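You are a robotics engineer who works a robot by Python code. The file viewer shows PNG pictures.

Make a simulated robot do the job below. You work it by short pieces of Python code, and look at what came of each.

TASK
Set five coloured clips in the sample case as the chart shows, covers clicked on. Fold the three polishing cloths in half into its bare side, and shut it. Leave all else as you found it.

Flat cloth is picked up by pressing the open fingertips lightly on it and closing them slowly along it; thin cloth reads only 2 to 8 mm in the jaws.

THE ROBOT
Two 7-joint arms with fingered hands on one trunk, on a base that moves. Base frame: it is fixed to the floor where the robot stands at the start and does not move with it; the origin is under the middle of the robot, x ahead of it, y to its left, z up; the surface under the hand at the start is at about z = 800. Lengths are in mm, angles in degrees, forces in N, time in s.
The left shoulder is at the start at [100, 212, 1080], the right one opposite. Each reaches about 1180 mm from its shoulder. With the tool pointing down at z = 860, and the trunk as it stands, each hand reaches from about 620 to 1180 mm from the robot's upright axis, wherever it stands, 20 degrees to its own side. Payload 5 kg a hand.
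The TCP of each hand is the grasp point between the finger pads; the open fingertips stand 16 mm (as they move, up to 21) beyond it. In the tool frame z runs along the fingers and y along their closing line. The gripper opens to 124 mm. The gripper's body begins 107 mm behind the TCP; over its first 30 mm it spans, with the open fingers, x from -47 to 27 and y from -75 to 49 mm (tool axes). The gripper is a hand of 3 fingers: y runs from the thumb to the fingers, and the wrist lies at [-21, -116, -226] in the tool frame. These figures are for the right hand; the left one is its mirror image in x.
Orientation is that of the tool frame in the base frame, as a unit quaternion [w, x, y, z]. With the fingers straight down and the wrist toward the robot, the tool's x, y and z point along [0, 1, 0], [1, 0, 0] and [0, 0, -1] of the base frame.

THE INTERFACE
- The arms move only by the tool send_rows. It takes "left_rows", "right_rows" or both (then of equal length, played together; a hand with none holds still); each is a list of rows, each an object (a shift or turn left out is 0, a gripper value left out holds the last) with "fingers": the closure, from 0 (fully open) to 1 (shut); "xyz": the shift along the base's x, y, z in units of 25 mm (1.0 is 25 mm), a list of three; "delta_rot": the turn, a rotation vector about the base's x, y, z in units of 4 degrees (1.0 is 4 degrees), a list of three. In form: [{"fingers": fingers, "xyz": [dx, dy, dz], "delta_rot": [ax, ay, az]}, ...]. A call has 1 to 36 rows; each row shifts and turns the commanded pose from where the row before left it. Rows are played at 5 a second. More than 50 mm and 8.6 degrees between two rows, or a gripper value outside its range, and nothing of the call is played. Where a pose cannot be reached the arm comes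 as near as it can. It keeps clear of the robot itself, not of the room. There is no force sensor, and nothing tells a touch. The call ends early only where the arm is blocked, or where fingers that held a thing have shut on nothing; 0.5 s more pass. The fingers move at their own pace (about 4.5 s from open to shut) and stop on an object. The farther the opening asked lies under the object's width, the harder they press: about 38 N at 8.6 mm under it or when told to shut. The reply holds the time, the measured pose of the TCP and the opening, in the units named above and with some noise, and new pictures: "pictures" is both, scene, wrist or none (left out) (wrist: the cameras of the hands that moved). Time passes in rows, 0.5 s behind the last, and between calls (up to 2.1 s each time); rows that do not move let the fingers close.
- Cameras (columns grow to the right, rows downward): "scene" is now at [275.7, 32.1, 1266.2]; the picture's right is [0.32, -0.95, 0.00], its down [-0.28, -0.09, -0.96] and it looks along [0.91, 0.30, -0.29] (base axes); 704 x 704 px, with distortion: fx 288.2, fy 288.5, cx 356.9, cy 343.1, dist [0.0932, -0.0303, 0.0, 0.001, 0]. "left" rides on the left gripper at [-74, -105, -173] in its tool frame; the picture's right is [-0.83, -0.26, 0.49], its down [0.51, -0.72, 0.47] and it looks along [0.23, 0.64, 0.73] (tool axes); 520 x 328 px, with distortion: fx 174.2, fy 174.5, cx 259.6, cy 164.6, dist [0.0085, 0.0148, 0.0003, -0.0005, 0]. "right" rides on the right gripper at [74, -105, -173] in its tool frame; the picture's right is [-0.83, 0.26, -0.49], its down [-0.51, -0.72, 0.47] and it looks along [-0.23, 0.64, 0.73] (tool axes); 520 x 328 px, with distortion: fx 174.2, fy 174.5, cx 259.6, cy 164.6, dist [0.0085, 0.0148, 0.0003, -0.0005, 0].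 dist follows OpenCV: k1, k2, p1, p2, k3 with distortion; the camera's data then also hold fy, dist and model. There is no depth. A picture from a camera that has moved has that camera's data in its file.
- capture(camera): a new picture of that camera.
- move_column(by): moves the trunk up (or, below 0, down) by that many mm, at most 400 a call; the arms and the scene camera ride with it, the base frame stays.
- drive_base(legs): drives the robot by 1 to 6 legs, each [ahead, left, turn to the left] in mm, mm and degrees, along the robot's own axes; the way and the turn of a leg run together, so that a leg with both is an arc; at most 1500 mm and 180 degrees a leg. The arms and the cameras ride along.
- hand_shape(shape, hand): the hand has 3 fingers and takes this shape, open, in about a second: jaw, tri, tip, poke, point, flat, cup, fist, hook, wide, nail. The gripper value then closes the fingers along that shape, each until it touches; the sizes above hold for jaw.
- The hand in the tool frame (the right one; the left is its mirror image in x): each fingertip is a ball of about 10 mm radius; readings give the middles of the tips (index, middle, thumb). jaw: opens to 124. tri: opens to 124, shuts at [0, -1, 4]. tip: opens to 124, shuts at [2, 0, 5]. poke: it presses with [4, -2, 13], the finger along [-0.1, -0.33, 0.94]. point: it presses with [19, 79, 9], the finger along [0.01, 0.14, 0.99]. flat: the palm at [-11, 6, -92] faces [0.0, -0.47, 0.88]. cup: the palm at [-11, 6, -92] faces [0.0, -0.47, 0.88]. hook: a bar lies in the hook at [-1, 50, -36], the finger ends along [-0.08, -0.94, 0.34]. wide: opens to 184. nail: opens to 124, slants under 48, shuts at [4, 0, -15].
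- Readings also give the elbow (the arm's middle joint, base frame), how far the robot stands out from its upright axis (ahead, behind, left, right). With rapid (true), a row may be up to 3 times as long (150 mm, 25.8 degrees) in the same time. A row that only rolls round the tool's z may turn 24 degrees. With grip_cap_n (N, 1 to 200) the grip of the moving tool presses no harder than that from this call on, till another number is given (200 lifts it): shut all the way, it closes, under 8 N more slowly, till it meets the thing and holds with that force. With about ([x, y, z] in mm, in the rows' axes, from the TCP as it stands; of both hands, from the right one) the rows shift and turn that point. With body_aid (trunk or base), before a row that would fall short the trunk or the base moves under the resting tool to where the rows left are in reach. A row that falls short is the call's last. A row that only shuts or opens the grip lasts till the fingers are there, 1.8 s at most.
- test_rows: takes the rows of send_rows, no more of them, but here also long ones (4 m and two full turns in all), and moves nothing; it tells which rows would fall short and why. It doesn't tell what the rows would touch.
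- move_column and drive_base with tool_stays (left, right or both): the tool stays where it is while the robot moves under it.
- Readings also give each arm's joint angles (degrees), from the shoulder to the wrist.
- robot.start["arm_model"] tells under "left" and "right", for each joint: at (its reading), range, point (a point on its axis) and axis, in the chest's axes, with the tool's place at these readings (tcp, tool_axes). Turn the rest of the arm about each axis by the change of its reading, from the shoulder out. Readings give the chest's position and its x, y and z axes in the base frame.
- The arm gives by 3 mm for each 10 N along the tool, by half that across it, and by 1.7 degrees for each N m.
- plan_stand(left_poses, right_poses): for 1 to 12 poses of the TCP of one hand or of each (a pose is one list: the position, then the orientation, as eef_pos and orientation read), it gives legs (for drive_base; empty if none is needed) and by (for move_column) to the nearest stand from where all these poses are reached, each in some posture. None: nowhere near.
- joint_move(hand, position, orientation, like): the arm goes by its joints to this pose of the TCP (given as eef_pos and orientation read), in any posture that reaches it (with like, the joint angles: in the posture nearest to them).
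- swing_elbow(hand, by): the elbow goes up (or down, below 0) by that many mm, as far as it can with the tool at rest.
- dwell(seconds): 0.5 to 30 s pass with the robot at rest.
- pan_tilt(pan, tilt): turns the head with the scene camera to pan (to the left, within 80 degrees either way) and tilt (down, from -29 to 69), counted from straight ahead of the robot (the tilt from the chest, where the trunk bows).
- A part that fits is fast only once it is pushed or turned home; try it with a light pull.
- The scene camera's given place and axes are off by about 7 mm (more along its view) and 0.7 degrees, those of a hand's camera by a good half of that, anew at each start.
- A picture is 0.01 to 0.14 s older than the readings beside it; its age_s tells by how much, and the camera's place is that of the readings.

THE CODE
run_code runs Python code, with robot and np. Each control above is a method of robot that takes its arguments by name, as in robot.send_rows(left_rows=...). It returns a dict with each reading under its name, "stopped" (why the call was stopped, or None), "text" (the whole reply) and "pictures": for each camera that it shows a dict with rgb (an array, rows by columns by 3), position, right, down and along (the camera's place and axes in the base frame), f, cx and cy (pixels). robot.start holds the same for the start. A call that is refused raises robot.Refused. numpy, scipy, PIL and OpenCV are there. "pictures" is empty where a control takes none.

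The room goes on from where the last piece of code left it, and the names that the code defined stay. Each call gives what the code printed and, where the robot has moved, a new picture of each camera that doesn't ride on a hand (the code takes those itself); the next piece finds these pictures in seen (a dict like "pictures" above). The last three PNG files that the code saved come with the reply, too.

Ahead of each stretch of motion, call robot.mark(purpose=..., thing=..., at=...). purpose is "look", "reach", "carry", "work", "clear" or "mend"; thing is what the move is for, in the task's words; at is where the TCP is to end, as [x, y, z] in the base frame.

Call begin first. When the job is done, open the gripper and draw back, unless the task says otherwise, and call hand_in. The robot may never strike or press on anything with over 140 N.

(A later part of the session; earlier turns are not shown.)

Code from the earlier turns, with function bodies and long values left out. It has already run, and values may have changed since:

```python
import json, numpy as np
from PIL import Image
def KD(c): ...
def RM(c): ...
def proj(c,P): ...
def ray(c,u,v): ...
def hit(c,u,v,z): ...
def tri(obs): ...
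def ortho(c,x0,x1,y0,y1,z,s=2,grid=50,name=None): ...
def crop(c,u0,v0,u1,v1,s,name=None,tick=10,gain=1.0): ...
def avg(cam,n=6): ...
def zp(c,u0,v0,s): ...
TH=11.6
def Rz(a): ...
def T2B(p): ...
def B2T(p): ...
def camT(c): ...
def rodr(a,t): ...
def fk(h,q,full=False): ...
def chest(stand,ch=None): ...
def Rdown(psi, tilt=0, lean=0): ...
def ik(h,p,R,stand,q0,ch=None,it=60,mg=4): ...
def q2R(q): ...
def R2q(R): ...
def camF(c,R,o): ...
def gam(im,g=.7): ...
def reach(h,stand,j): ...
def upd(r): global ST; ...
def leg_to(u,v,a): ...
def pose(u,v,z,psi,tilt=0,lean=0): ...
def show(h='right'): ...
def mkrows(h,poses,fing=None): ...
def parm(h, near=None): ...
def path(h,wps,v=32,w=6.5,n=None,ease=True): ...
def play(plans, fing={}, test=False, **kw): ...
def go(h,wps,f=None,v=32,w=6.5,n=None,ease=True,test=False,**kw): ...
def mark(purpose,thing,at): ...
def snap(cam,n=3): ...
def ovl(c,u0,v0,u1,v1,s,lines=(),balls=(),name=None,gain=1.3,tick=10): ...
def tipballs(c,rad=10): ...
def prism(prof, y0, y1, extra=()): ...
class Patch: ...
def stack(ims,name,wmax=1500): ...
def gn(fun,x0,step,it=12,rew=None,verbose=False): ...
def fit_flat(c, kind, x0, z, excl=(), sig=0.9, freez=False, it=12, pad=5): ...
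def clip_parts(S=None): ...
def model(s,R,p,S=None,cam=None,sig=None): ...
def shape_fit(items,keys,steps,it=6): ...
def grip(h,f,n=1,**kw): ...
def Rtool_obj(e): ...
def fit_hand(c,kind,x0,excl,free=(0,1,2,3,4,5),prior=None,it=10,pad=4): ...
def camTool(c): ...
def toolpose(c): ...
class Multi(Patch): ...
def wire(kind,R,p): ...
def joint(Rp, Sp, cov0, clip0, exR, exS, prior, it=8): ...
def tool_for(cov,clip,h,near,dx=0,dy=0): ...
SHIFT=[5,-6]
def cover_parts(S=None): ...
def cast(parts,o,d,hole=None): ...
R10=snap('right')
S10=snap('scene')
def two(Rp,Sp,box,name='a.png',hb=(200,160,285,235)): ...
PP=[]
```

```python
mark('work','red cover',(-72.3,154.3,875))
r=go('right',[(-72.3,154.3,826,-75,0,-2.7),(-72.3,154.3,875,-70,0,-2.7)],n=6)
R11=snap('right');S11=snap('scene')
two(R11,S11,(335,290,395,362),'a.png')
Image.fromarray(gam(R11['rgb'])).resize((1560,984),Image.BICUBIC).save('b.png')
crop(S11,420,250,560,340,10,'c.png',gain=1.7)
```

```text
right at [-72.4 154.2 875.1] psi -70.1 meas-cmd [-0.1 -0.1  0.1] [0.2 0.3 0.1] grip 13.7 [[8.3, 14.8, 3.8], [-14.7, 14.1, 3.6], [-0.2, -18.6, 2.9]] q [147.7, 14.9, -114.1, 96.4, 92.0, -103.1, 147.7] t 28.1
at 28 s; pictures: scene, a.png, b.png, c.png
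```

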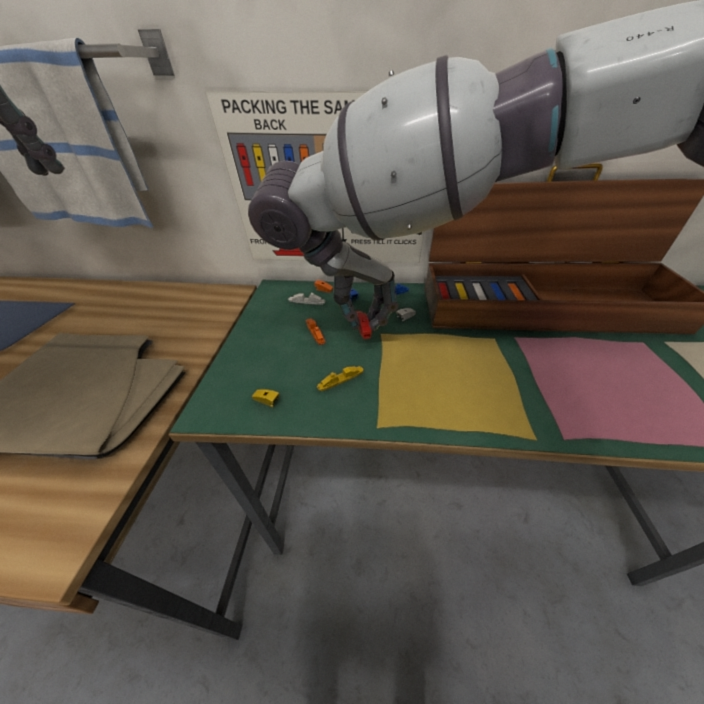

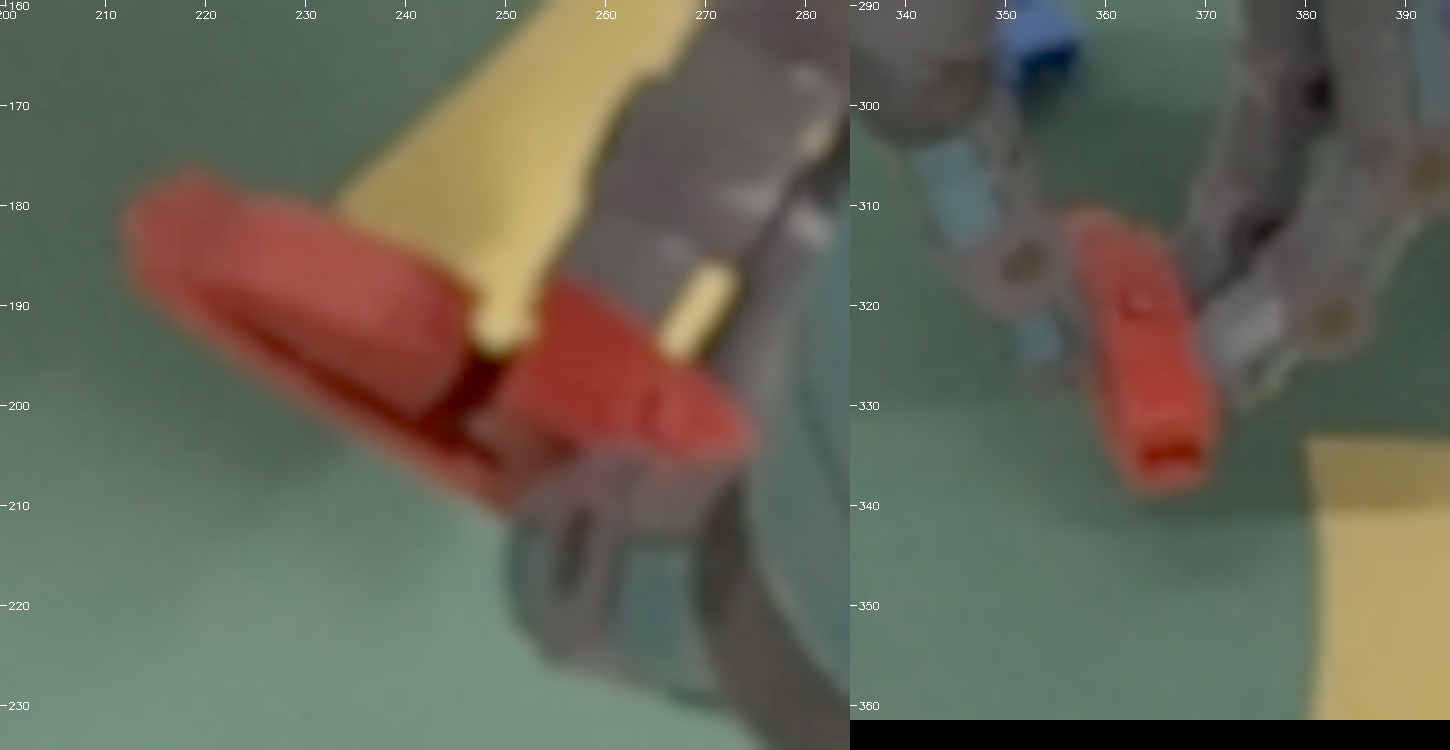

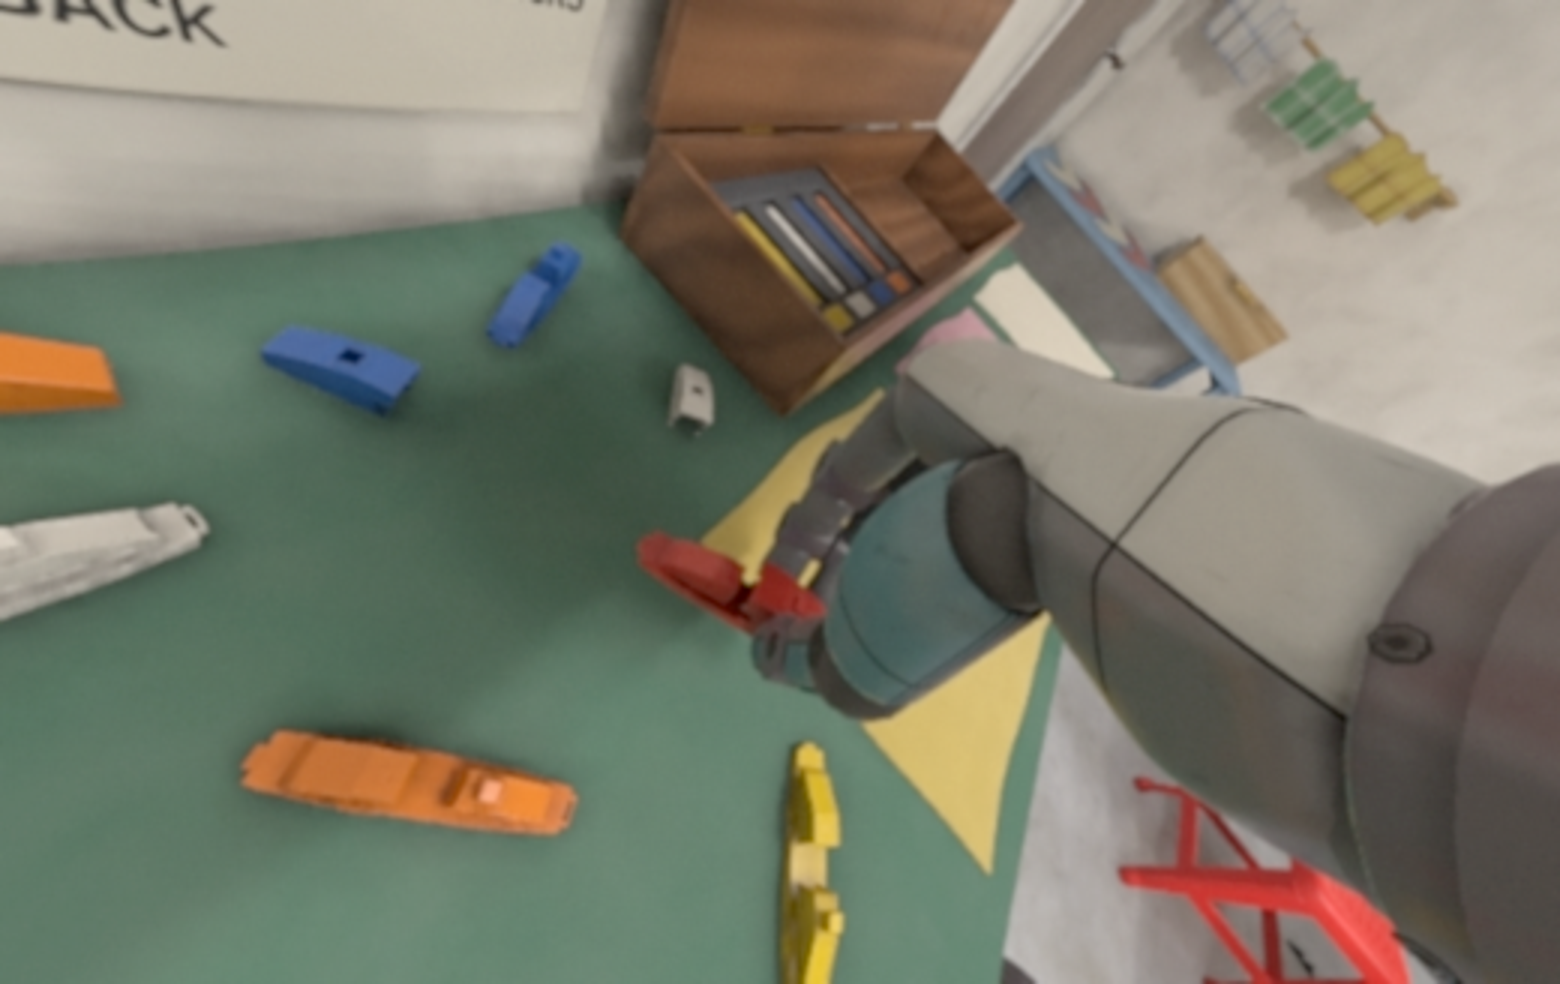

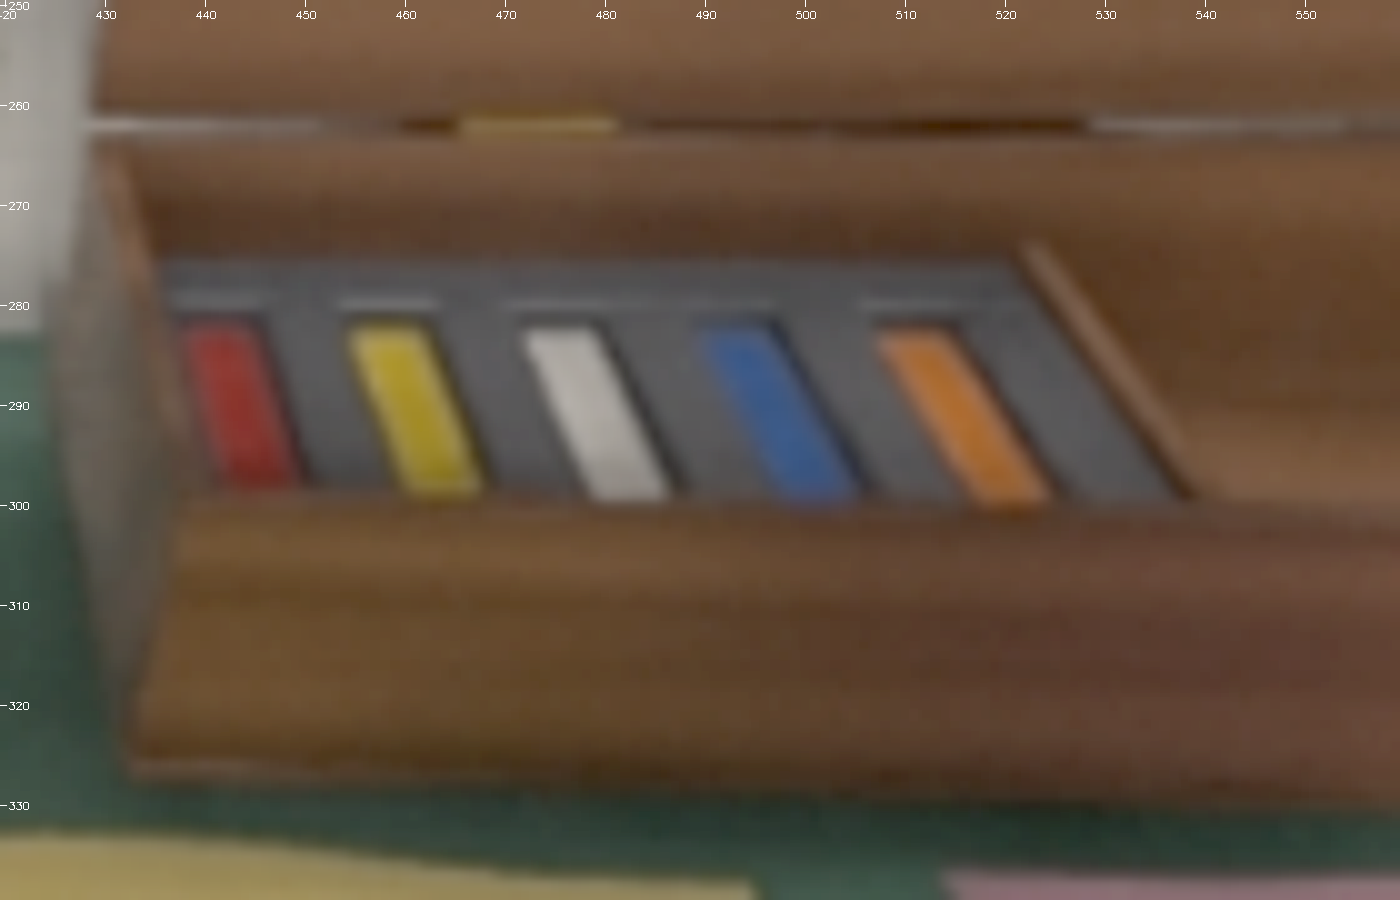

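```python
wp=[(-25,110,915,-20,0,-2.7),(45,20,930,40,-6,-2.7),(106,-62,915,90,-18,-2.7)]
go('right',wp,test=True,w=7.5)
mark('carry','red clip with cover',(108,-45,858))
r=go('right',wp,w=7.5)
R12=snap('right');S12=snap('scene')
Image.fromarray(gam(R12['rgb'])).resize((1560,984),Image.BICUBIC).save('b.png')
crop(S12,410,150,620,340,7,'c.png',gain=1.7)
```

```text
26 rows: every row is in reach
right fingertips at the last pose, as now bent (base frame): [[822.0, 440.0, 915.0], [845.0, 443.0, 916.0], [837.0, 409.0, 906.0]]
right at [106.5 -61.4 914.5] psi 90.2 meas-cmd [ 0.5  0.6 -0.5] [ 0.  -0.3 -0.1] grip 13.7 [[8.3, 14.8, 3.8], [-14.7, 14.1, 3.6], [-0.2, -18.6, 2.9]] q [124.0, 44.1, -83.0, 61.5, 137.7, -73.1, -76.4] t 33.7
at 34 s; pictures: scene, b.png, c.png
```

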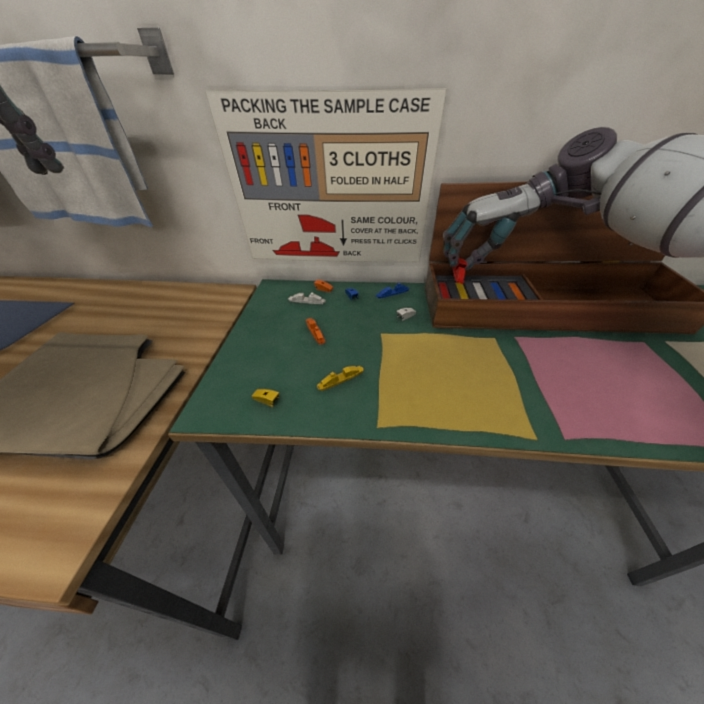

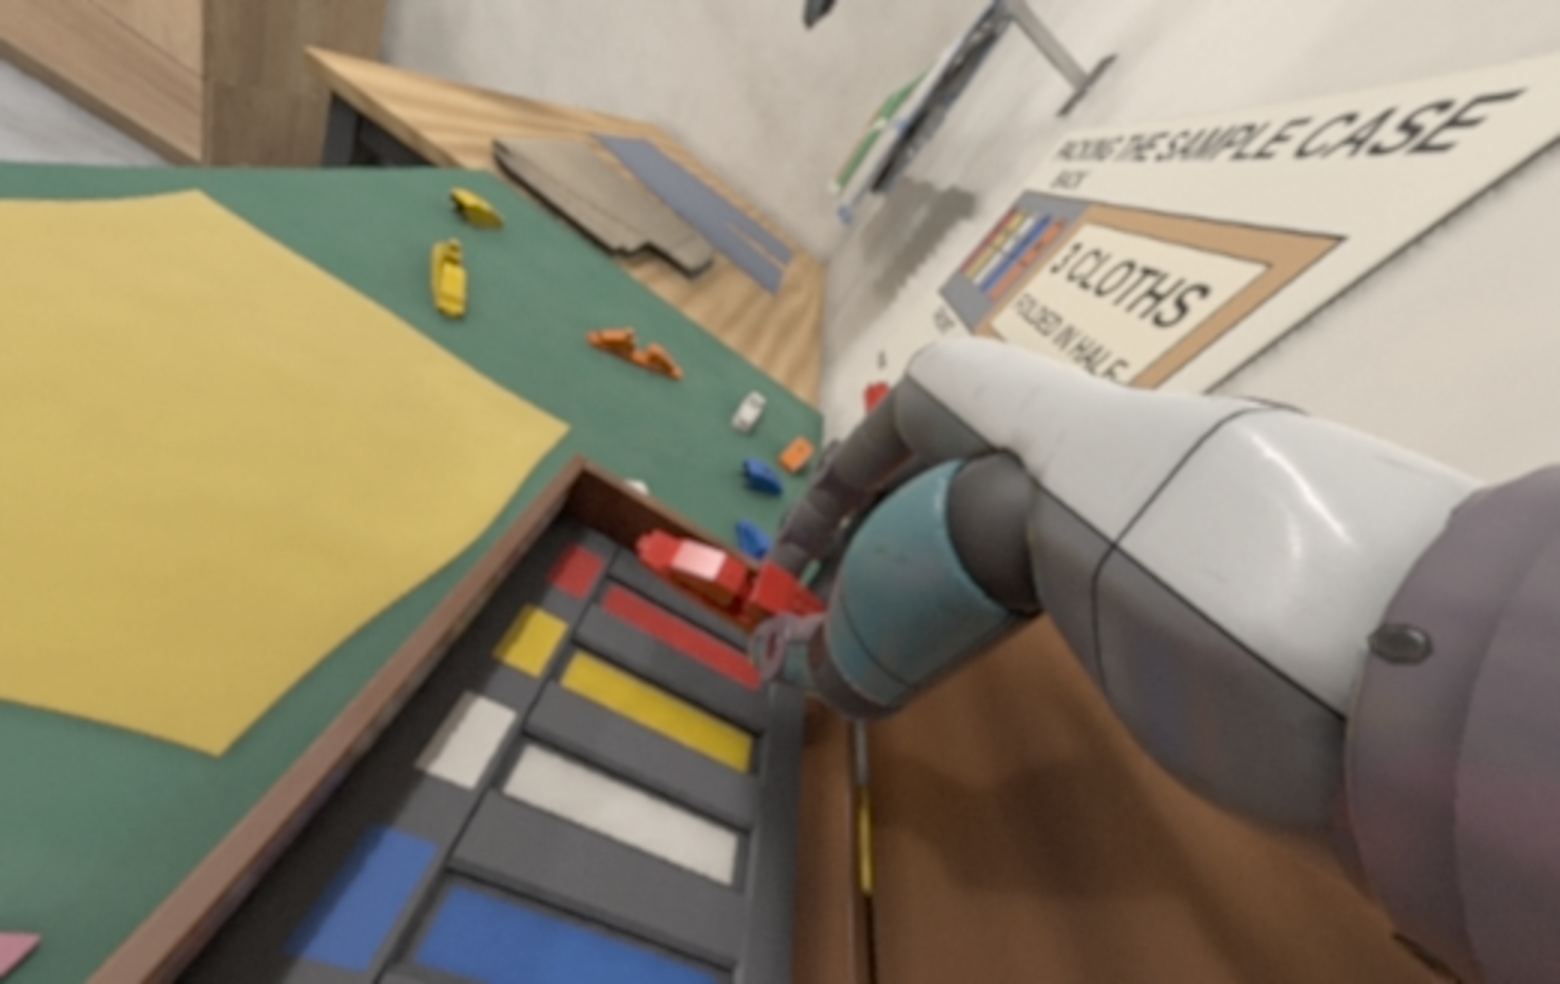

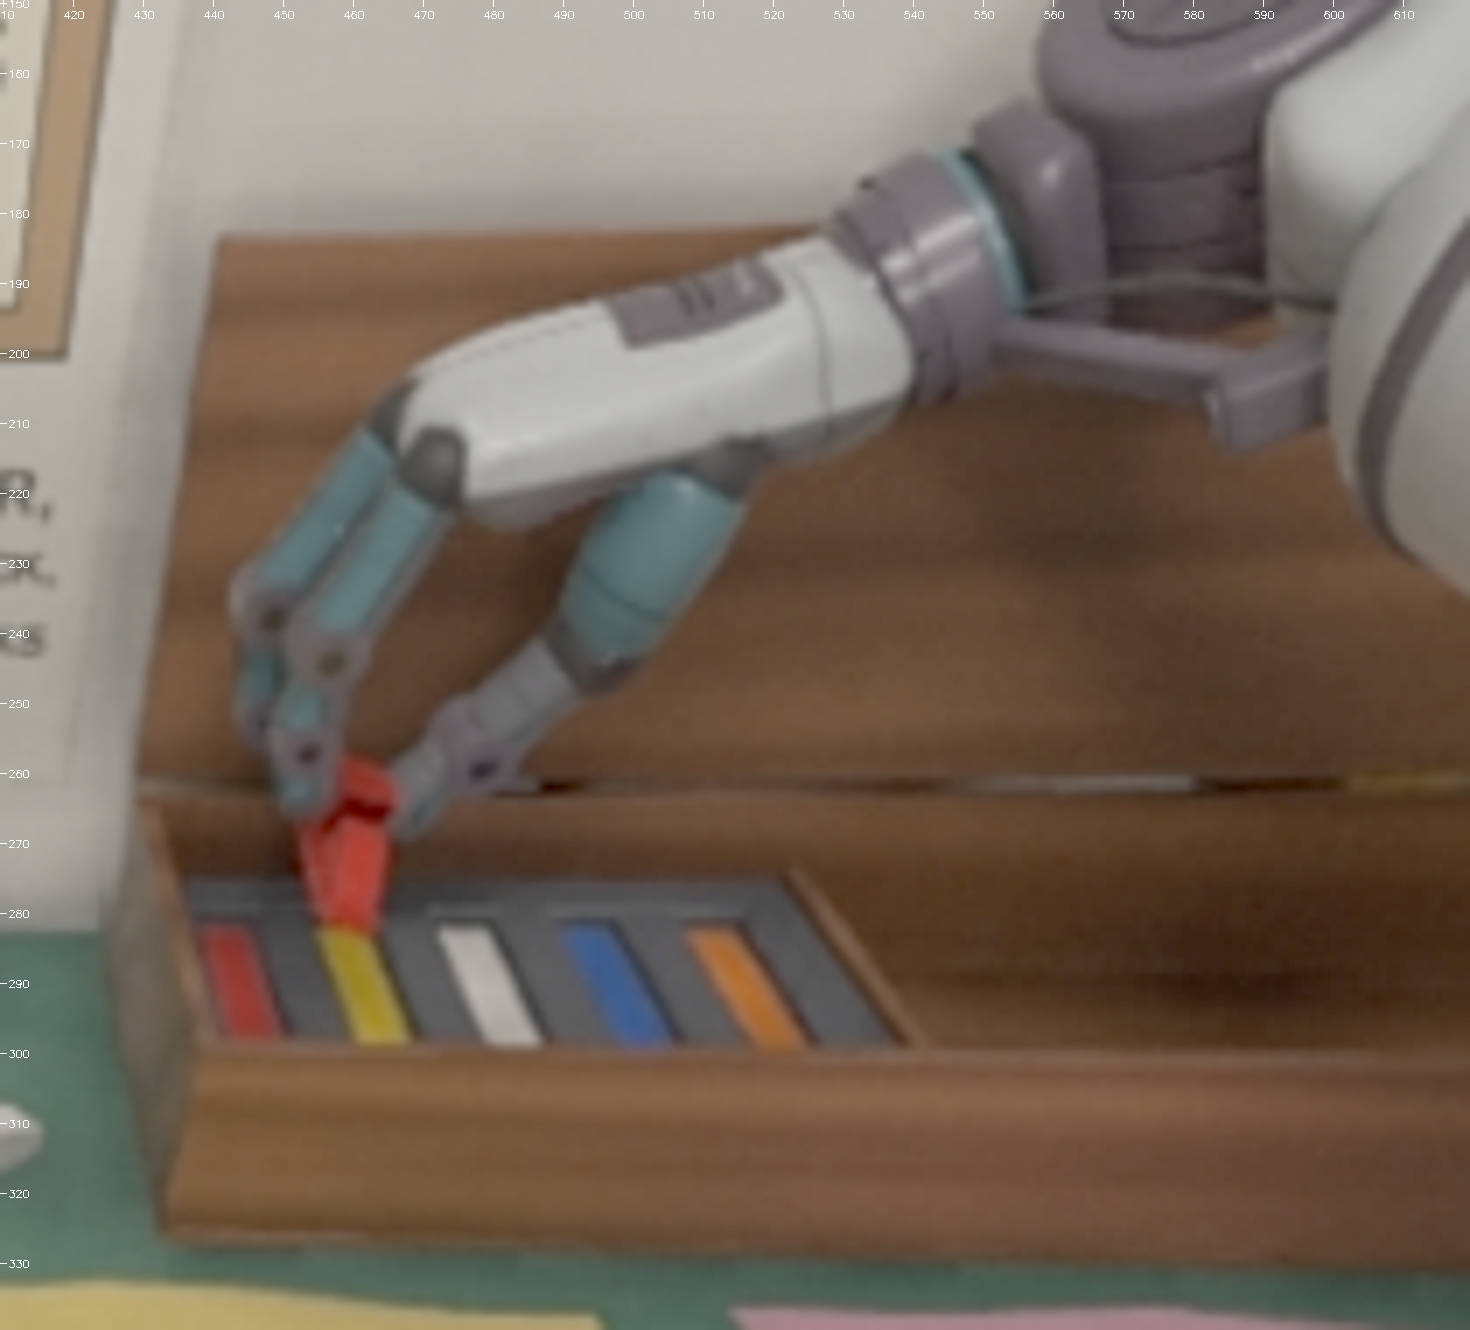

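```python
im=ortho(camT(R12),-10,200,-200,60,835,s=5.5,grid=10);Image.fromarray(gam(im,.6)).save('a.png')
crop(R12,150,140,300,300,9,'b.png',gain=1.7)
crop(R11,195,30,345,145,10,'c.png',gain=1.5)
print(B2T(R12['position']),B2T(R11['position']))
```

```text
[  24.49616193 -212.87352595 1043.3       ] [ -31.66567057  280.39424978 1045.6       ]
at 34 s; pictures: a.png, b.png, c.png
```

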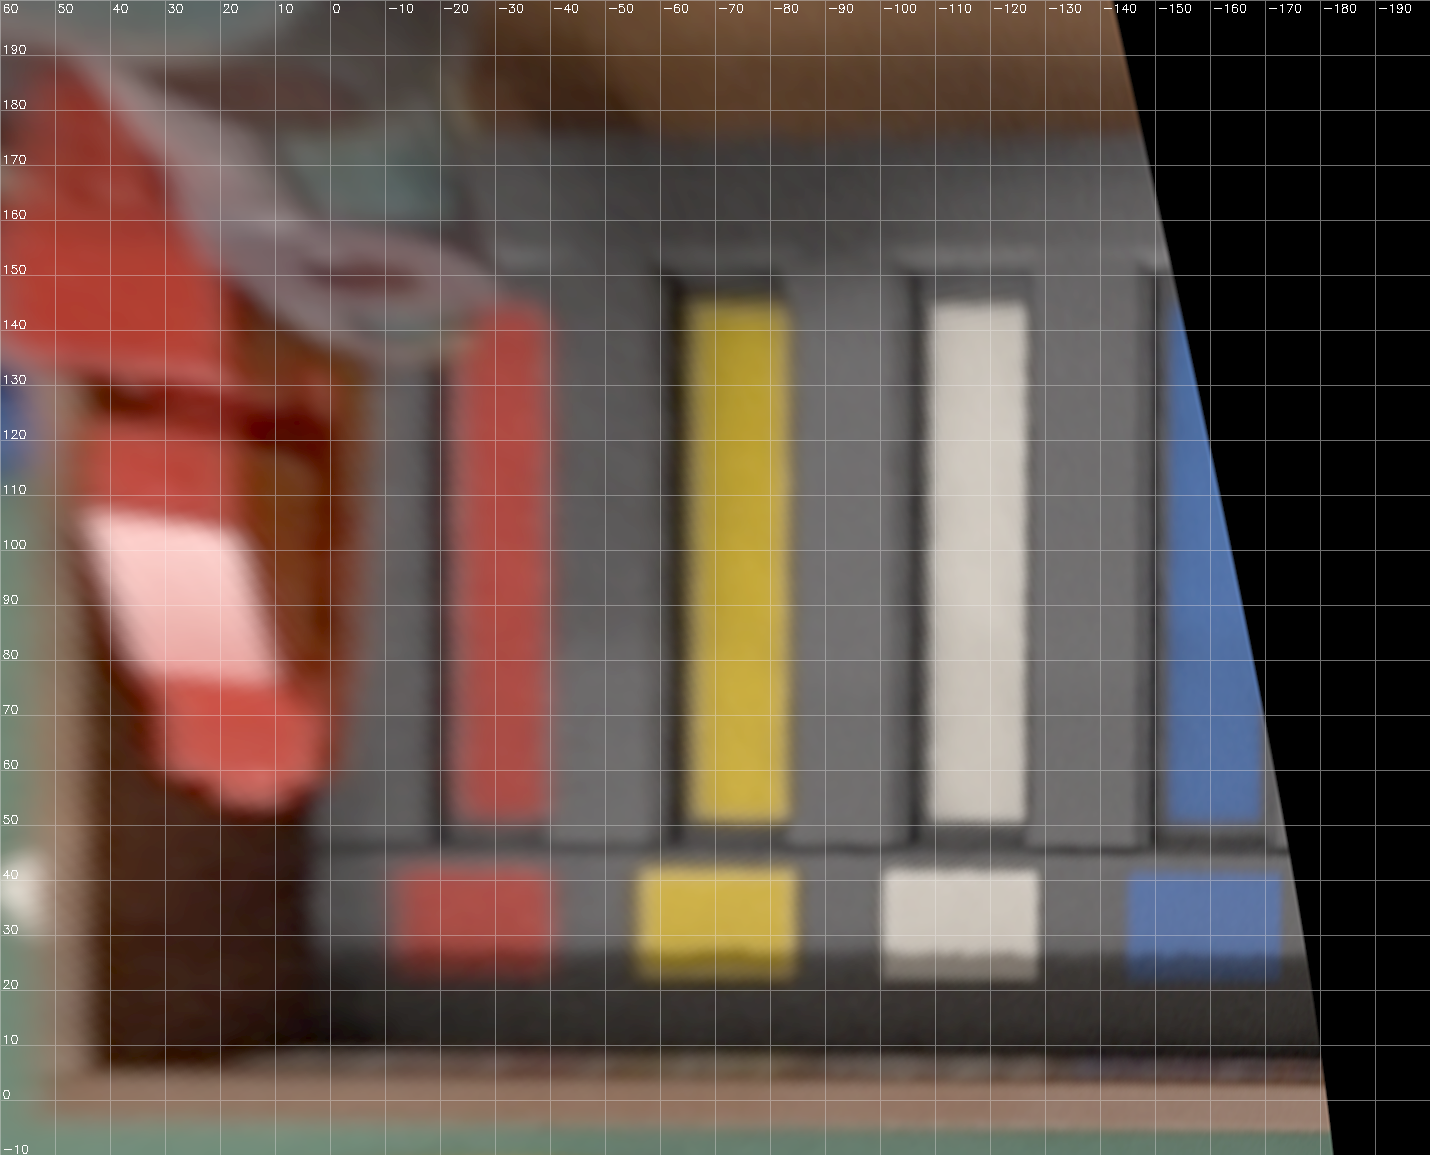

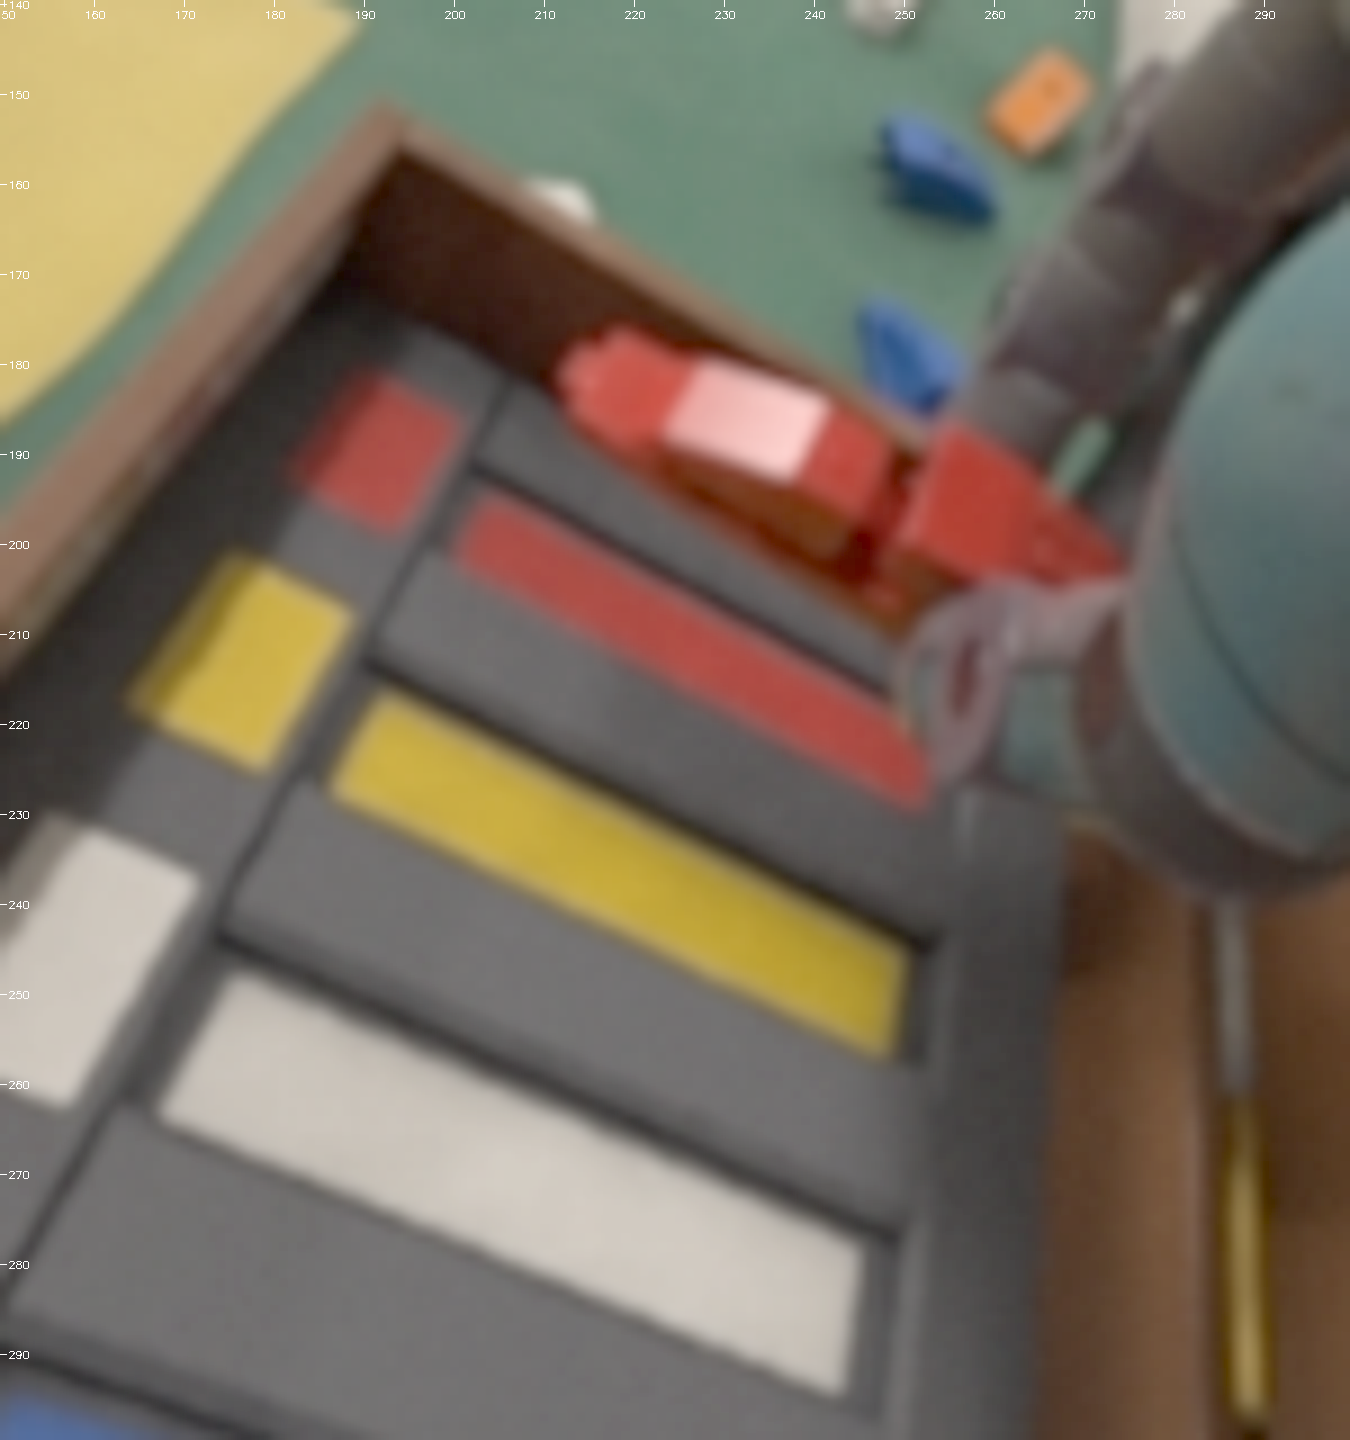

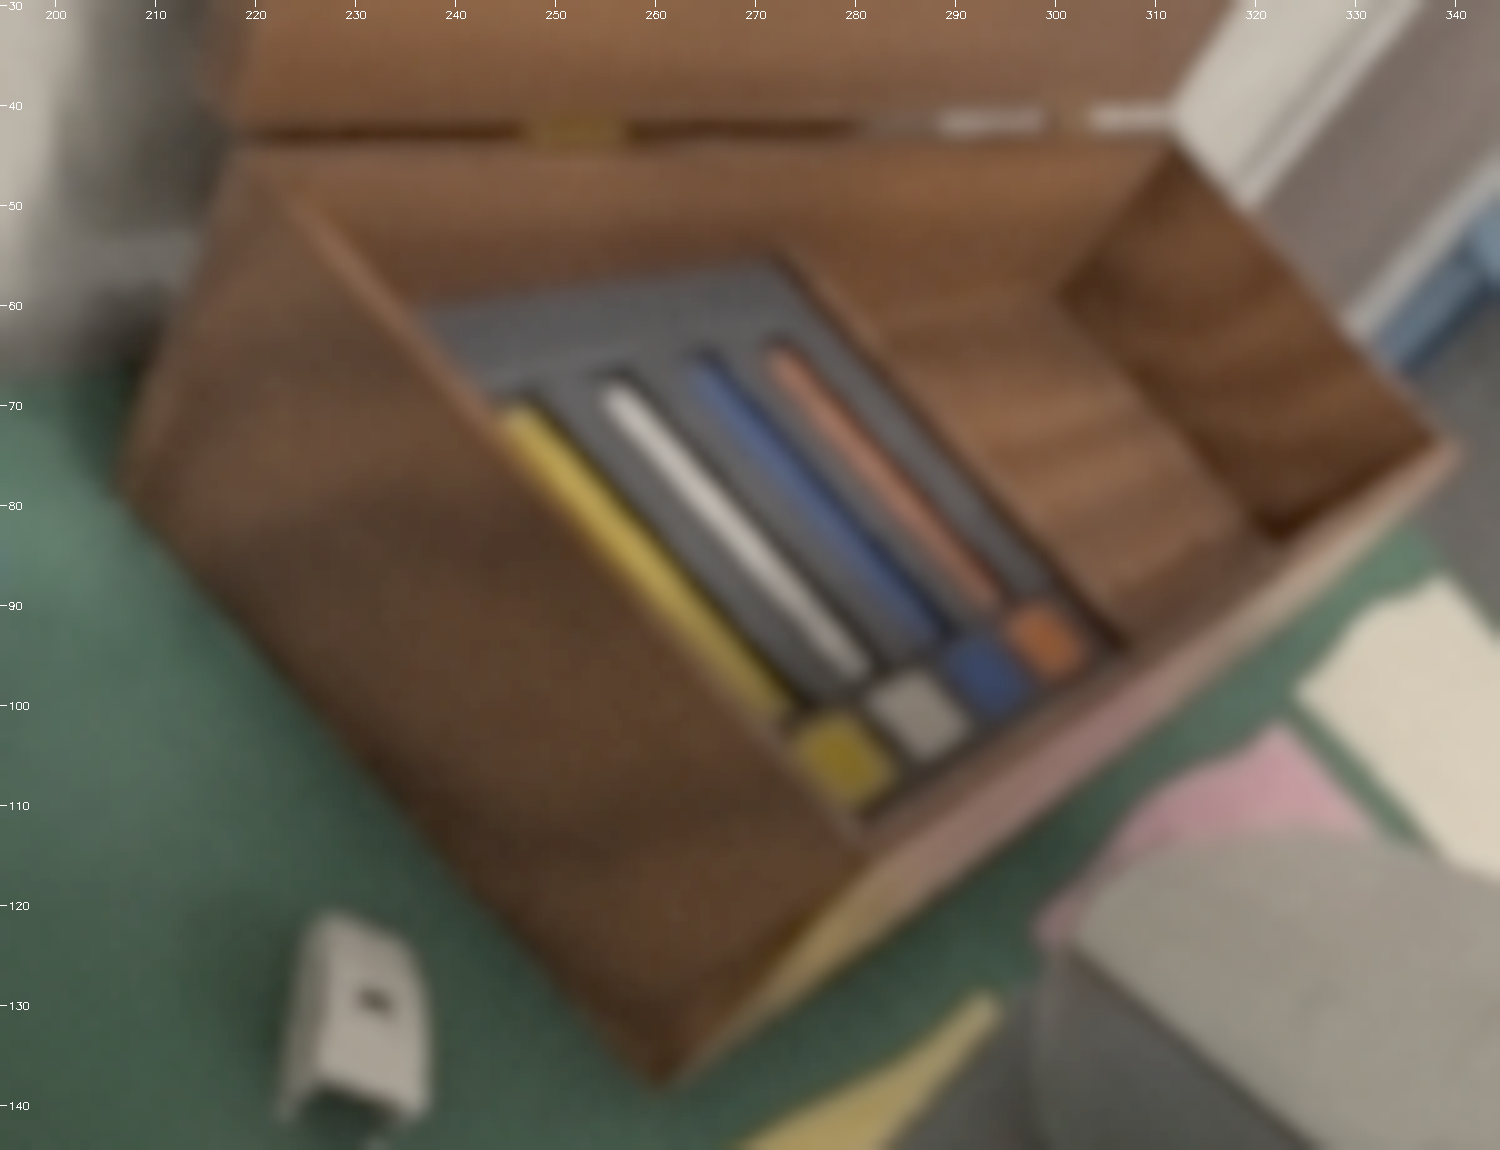

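```python
SEAT=5.7
def fit_asm(Rp,Sp,x0,exR,exS,prior,it=7,shift=None,fixshift=False):
    tp,tR=toolpose(Rp);tpT=B2T(tp);tRT=Rz(-TH)@tR;cR=camT(Rp);cS=camT(Sp) if Sp else None
    def P_(x):
        R=tRT@Rtool_obj(x[3:6]);p=tpT+tRT@x[:3];return [(R,p+R@[0,0,SEAT]),(R,p)]
    x=np.r_[x0,shift or SHIFT].astype(float)
    sh=lambda x:np.array(cS['right'])*x[6]+np.array(cS['down'])*x[7]
    for rep in range(2):
        ob=[(k,)+q for k,q in zip(('cover','clip'),P_(x))]
        a=Multi(cR,ob,excl=exR,pad=3);b=None
        if Sp: b=Multi(dict(cS,position=cS['position']+sh(x)),ob,excl=exS,pad=3);b.c=cS
        f=lambda x:np.r_[a.model(P_(x)),b.model(P_(x),sh(x)) if b else x[6:]-SHIFT,[(x[i]-m)/s*8 for i,(m,s) in prior.items()]]
        x,e,sdv=gn(f,x,[.3,.3,.4,1.2,.8,.6,.4,.4],it,lambda:(a.reweight(),b and b.reweight()))
    print('assembly in tool',x[:6].round(1),'scene shift',x[6:].round(1),'rms %.2f'%e,'sd',sdv.round(1))
    return x,a,b
TH_EX=[(249,211),(256,205),(262,203),(272,205),(275,196),(300,200),(300,250),(250,240),(248,216)]
ex11=[TH_EX,[(228,170),(228,179),(240,183),(247,188),(246,194),(252,195),(253,185.5),(256,185.5),(264,191),(264,195),(274,199),(290,198),(290,170)]]
exS11=[[(340,300),(355,308),(357,318),(358,326),(356,330),(340,332)],[(368,305),(368,318),(369,324),(372,330),(390,336),(390,305)]]
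xa,a,b=fit_asm(R11,S11,(-3.5,0,21.5,0,2.7,-1),ex11,exS11,{2:(21.5,.5),3:(0,3)},shift=[3.5,-6.7])
Pq=PP[1]
ex10=[TH_EX,[(238,170),(252,184),(256,185.5),(264,191),(267,195),(274,199),(290,198),(290,170)]]
exS10=[[(340,315),(353,326),(356,335),(358,343),(356,350),(340,350)],[(367,320),(367,335),(368,342),(370,346),(371,352),(390,352),(390,320)]]
xb,a2,b2=fit_asm(Pq[0],Pq[1],(-3.5,0,21.5,0,2.7,-1),ex10,exS10,{2:(21.5,.5),3:(0,3)},shift=[3.5,-6.7])
stack([a.view(6),b.view(8),a2.view(6),b2.view(8)],'a.png')
FING=[((8.3,14.5,4),8.5),((-15,14.2,4),8.5),((10,34,-10),10.5),((-16,34,-10),10.5),((12,53.5,-42),11),((-16,53.5,-42),11),((0,-18.6,3),10),((5,-27,-24),13),((10,-39.5,-59),17)]
tp,tR=toolpose(R12);c=dict(S12,position=S12['position']+3.5*S12['right']-6.7*S12['down'])
Rw=tR@Rtool_obj(xa[3:6]);pw=tp+tR@xa[:3]
ovl(c,425,220,505,305,14,lines=wire('clip',Rw,pw)[2:4]+wire('cover',Rw,pw+Rw@[0,0,SEAT])[::2],balls=[(tp+tR@p,rad) for p,rad in FING],name='b.png',gain=1.7)
```

```text
assembly in tool [-3.6  0.9 22.6 -0.8  2.1 -0.7] scene shift [ 5.3 -5.8] rms 2.87 sd [0.2 0.2 0.3 0.5 0.4 0.3 0.3 0.3]
assembly in tool [-4.1  1.1 22.   1.   1.1 -2.1] scene shift [ 4.4 -5.6] rms 2.36 sd [0.1 0.2 0.2 0.4 0.3 0.2 0.2 0.3]
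at 34 s; pictures: a.png, b.png
```

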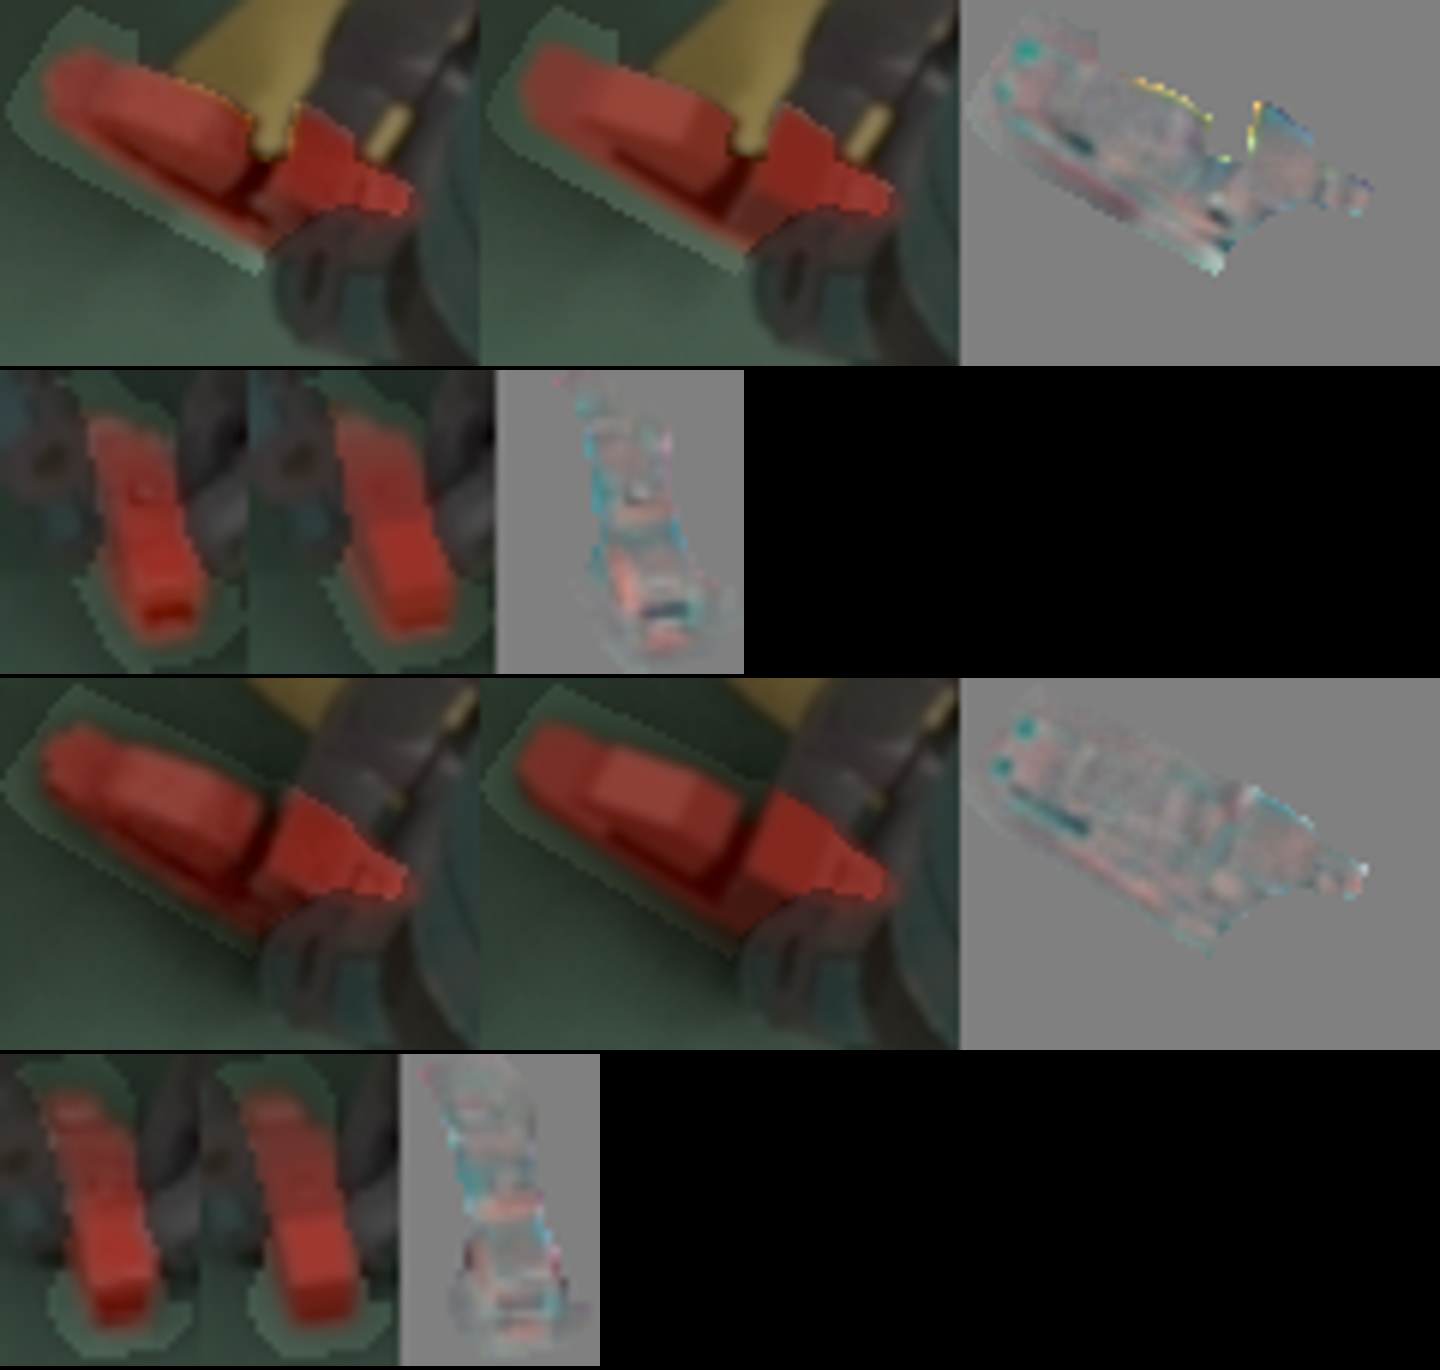

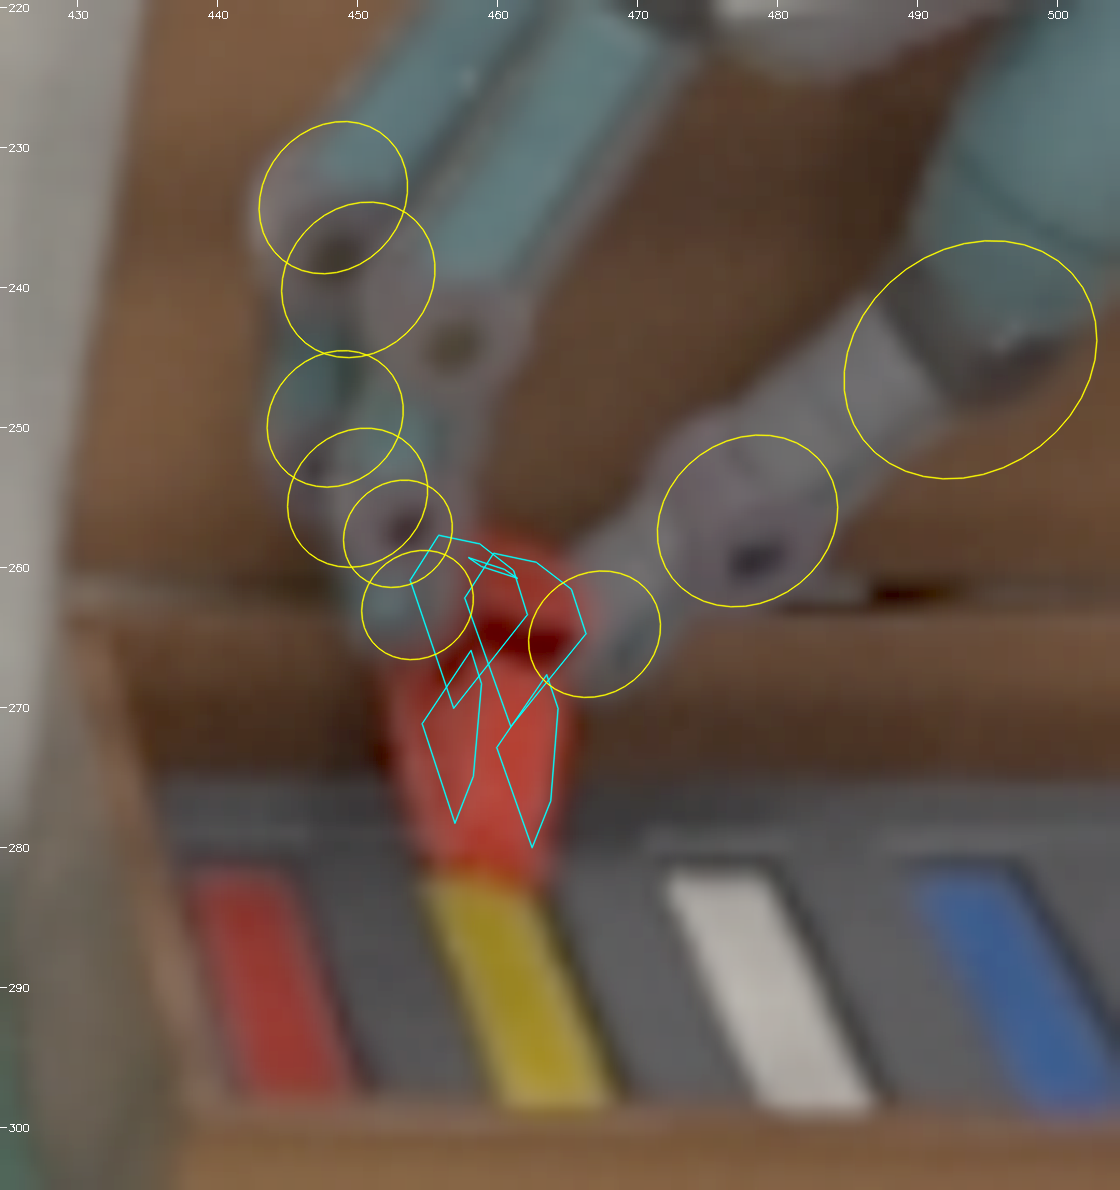

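```python
Bq=zp(R12,150,140,9)
for sh_ in((3.5,-6.7),(4.5,-6.7),(4.5,-5.5)):
    c=dict(S12,position=S12['position']+sh_[0]*S12['right']+sh_[1]*S12['down'])
    p,e=tri([Bq(857,1320),(c,475.6,281.9)]);print(sh_,'white back end',B2T(p).round(1),e)
exS12=[[(440,250),(457,255),(457,264),(453,267),(440,268)],[(465,250),(465,262),(466,270),(480,272),(480,250)],[(440,281),(470,282),(470,300),(440,300)]]
ex12=[TH_EX,[(238,170),(252,184),(256,185.5),(264,191),(267,195),(274,199),(290,198),(290,170)],[(200,150),(260,150),(253,188),(240,181),(222,176),(210,176),(208,190),(200,190)]]
xc,a,b=fit_asm(R12,S12,(-3.6,0.9,22.3,0,2,-1),ex12,exS12,{2:(22.3,.3),3:(0,2),4:(2,1)},shift=[3.5,-6.7])
stack([a.view(6),b.view(10)],'a.png')
c=dict(S12,position=S12['position']+xc[6]*S12['right']+xc[7]*S12['down'])
p,e=tri([Bq(857,1320),(c,475.6,281.9)]);print('white back end',B2T(p).round(1),e)
for z in(835,838,841):
    print(z,[hit(camT(R12),*Bq(*q)[1:],z).round(1)[:2] for q in((232,972),(157,1117),(846,1396),(865,1247),(378,690),(327,793),(893,1058),(908,958))])
```

```text
(3.5, -6.7) white back end [ 140.3 -121.6  843.6] [[0.0, -0.0], [0.0, 0.0]]
(4.5, -6.7) white back end [ 139.7 -122.1  844.3] [[-0.2, 0.1], [-0.0, -0.1]]
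(4.5, -5.5) white back end [ 139.8 -122.1  843.3] [[-0.6, 0.4], [-0.2, -0.2]]
assembly in tool [-5.   0.3 22.2 -0.1 -0.4 -2.8] scene shift [ 1.1 -6.8] rms 3.67 sd [0.1 0.2 0.2 0.4 0.3 0.2 0.3 0.3]
white back end [ 141.8 -120.4  842.2] [[0.6, -0.4], [0.2, 0.3]]
835 [array([  50.5, -109.2]), array([  50.6, -126.4]), array([ 145.2, -126.3]), array([ 144.9, -109. ]), array([ 50.3, -65.9]), array([ 50.6, -83.4]), array([145.2, -82.6]), array([145.3, -66.2])]
838 [array([  50.1, -110.7]), array([  50.2, -127.6]), array([ 143.5, -127.5]), array([ 143.2, -110.5]), array([ 49.9, -68.1]), array([ 50.2, -85.3]), array([143.4, -84.4]), array([143.6, -68.3])]
841 [array([  49.7, -112.2]), array([  49.8, -128.8]), array([ 141.7, -128.8]), array([ 141.5, -112. ]), array([ 49.5, -70.2]), array([ 49.9, -87.2]), array([141.7, -86.3]), array([141.9, -70.4])]
at 34 s; pictures: a.png
```

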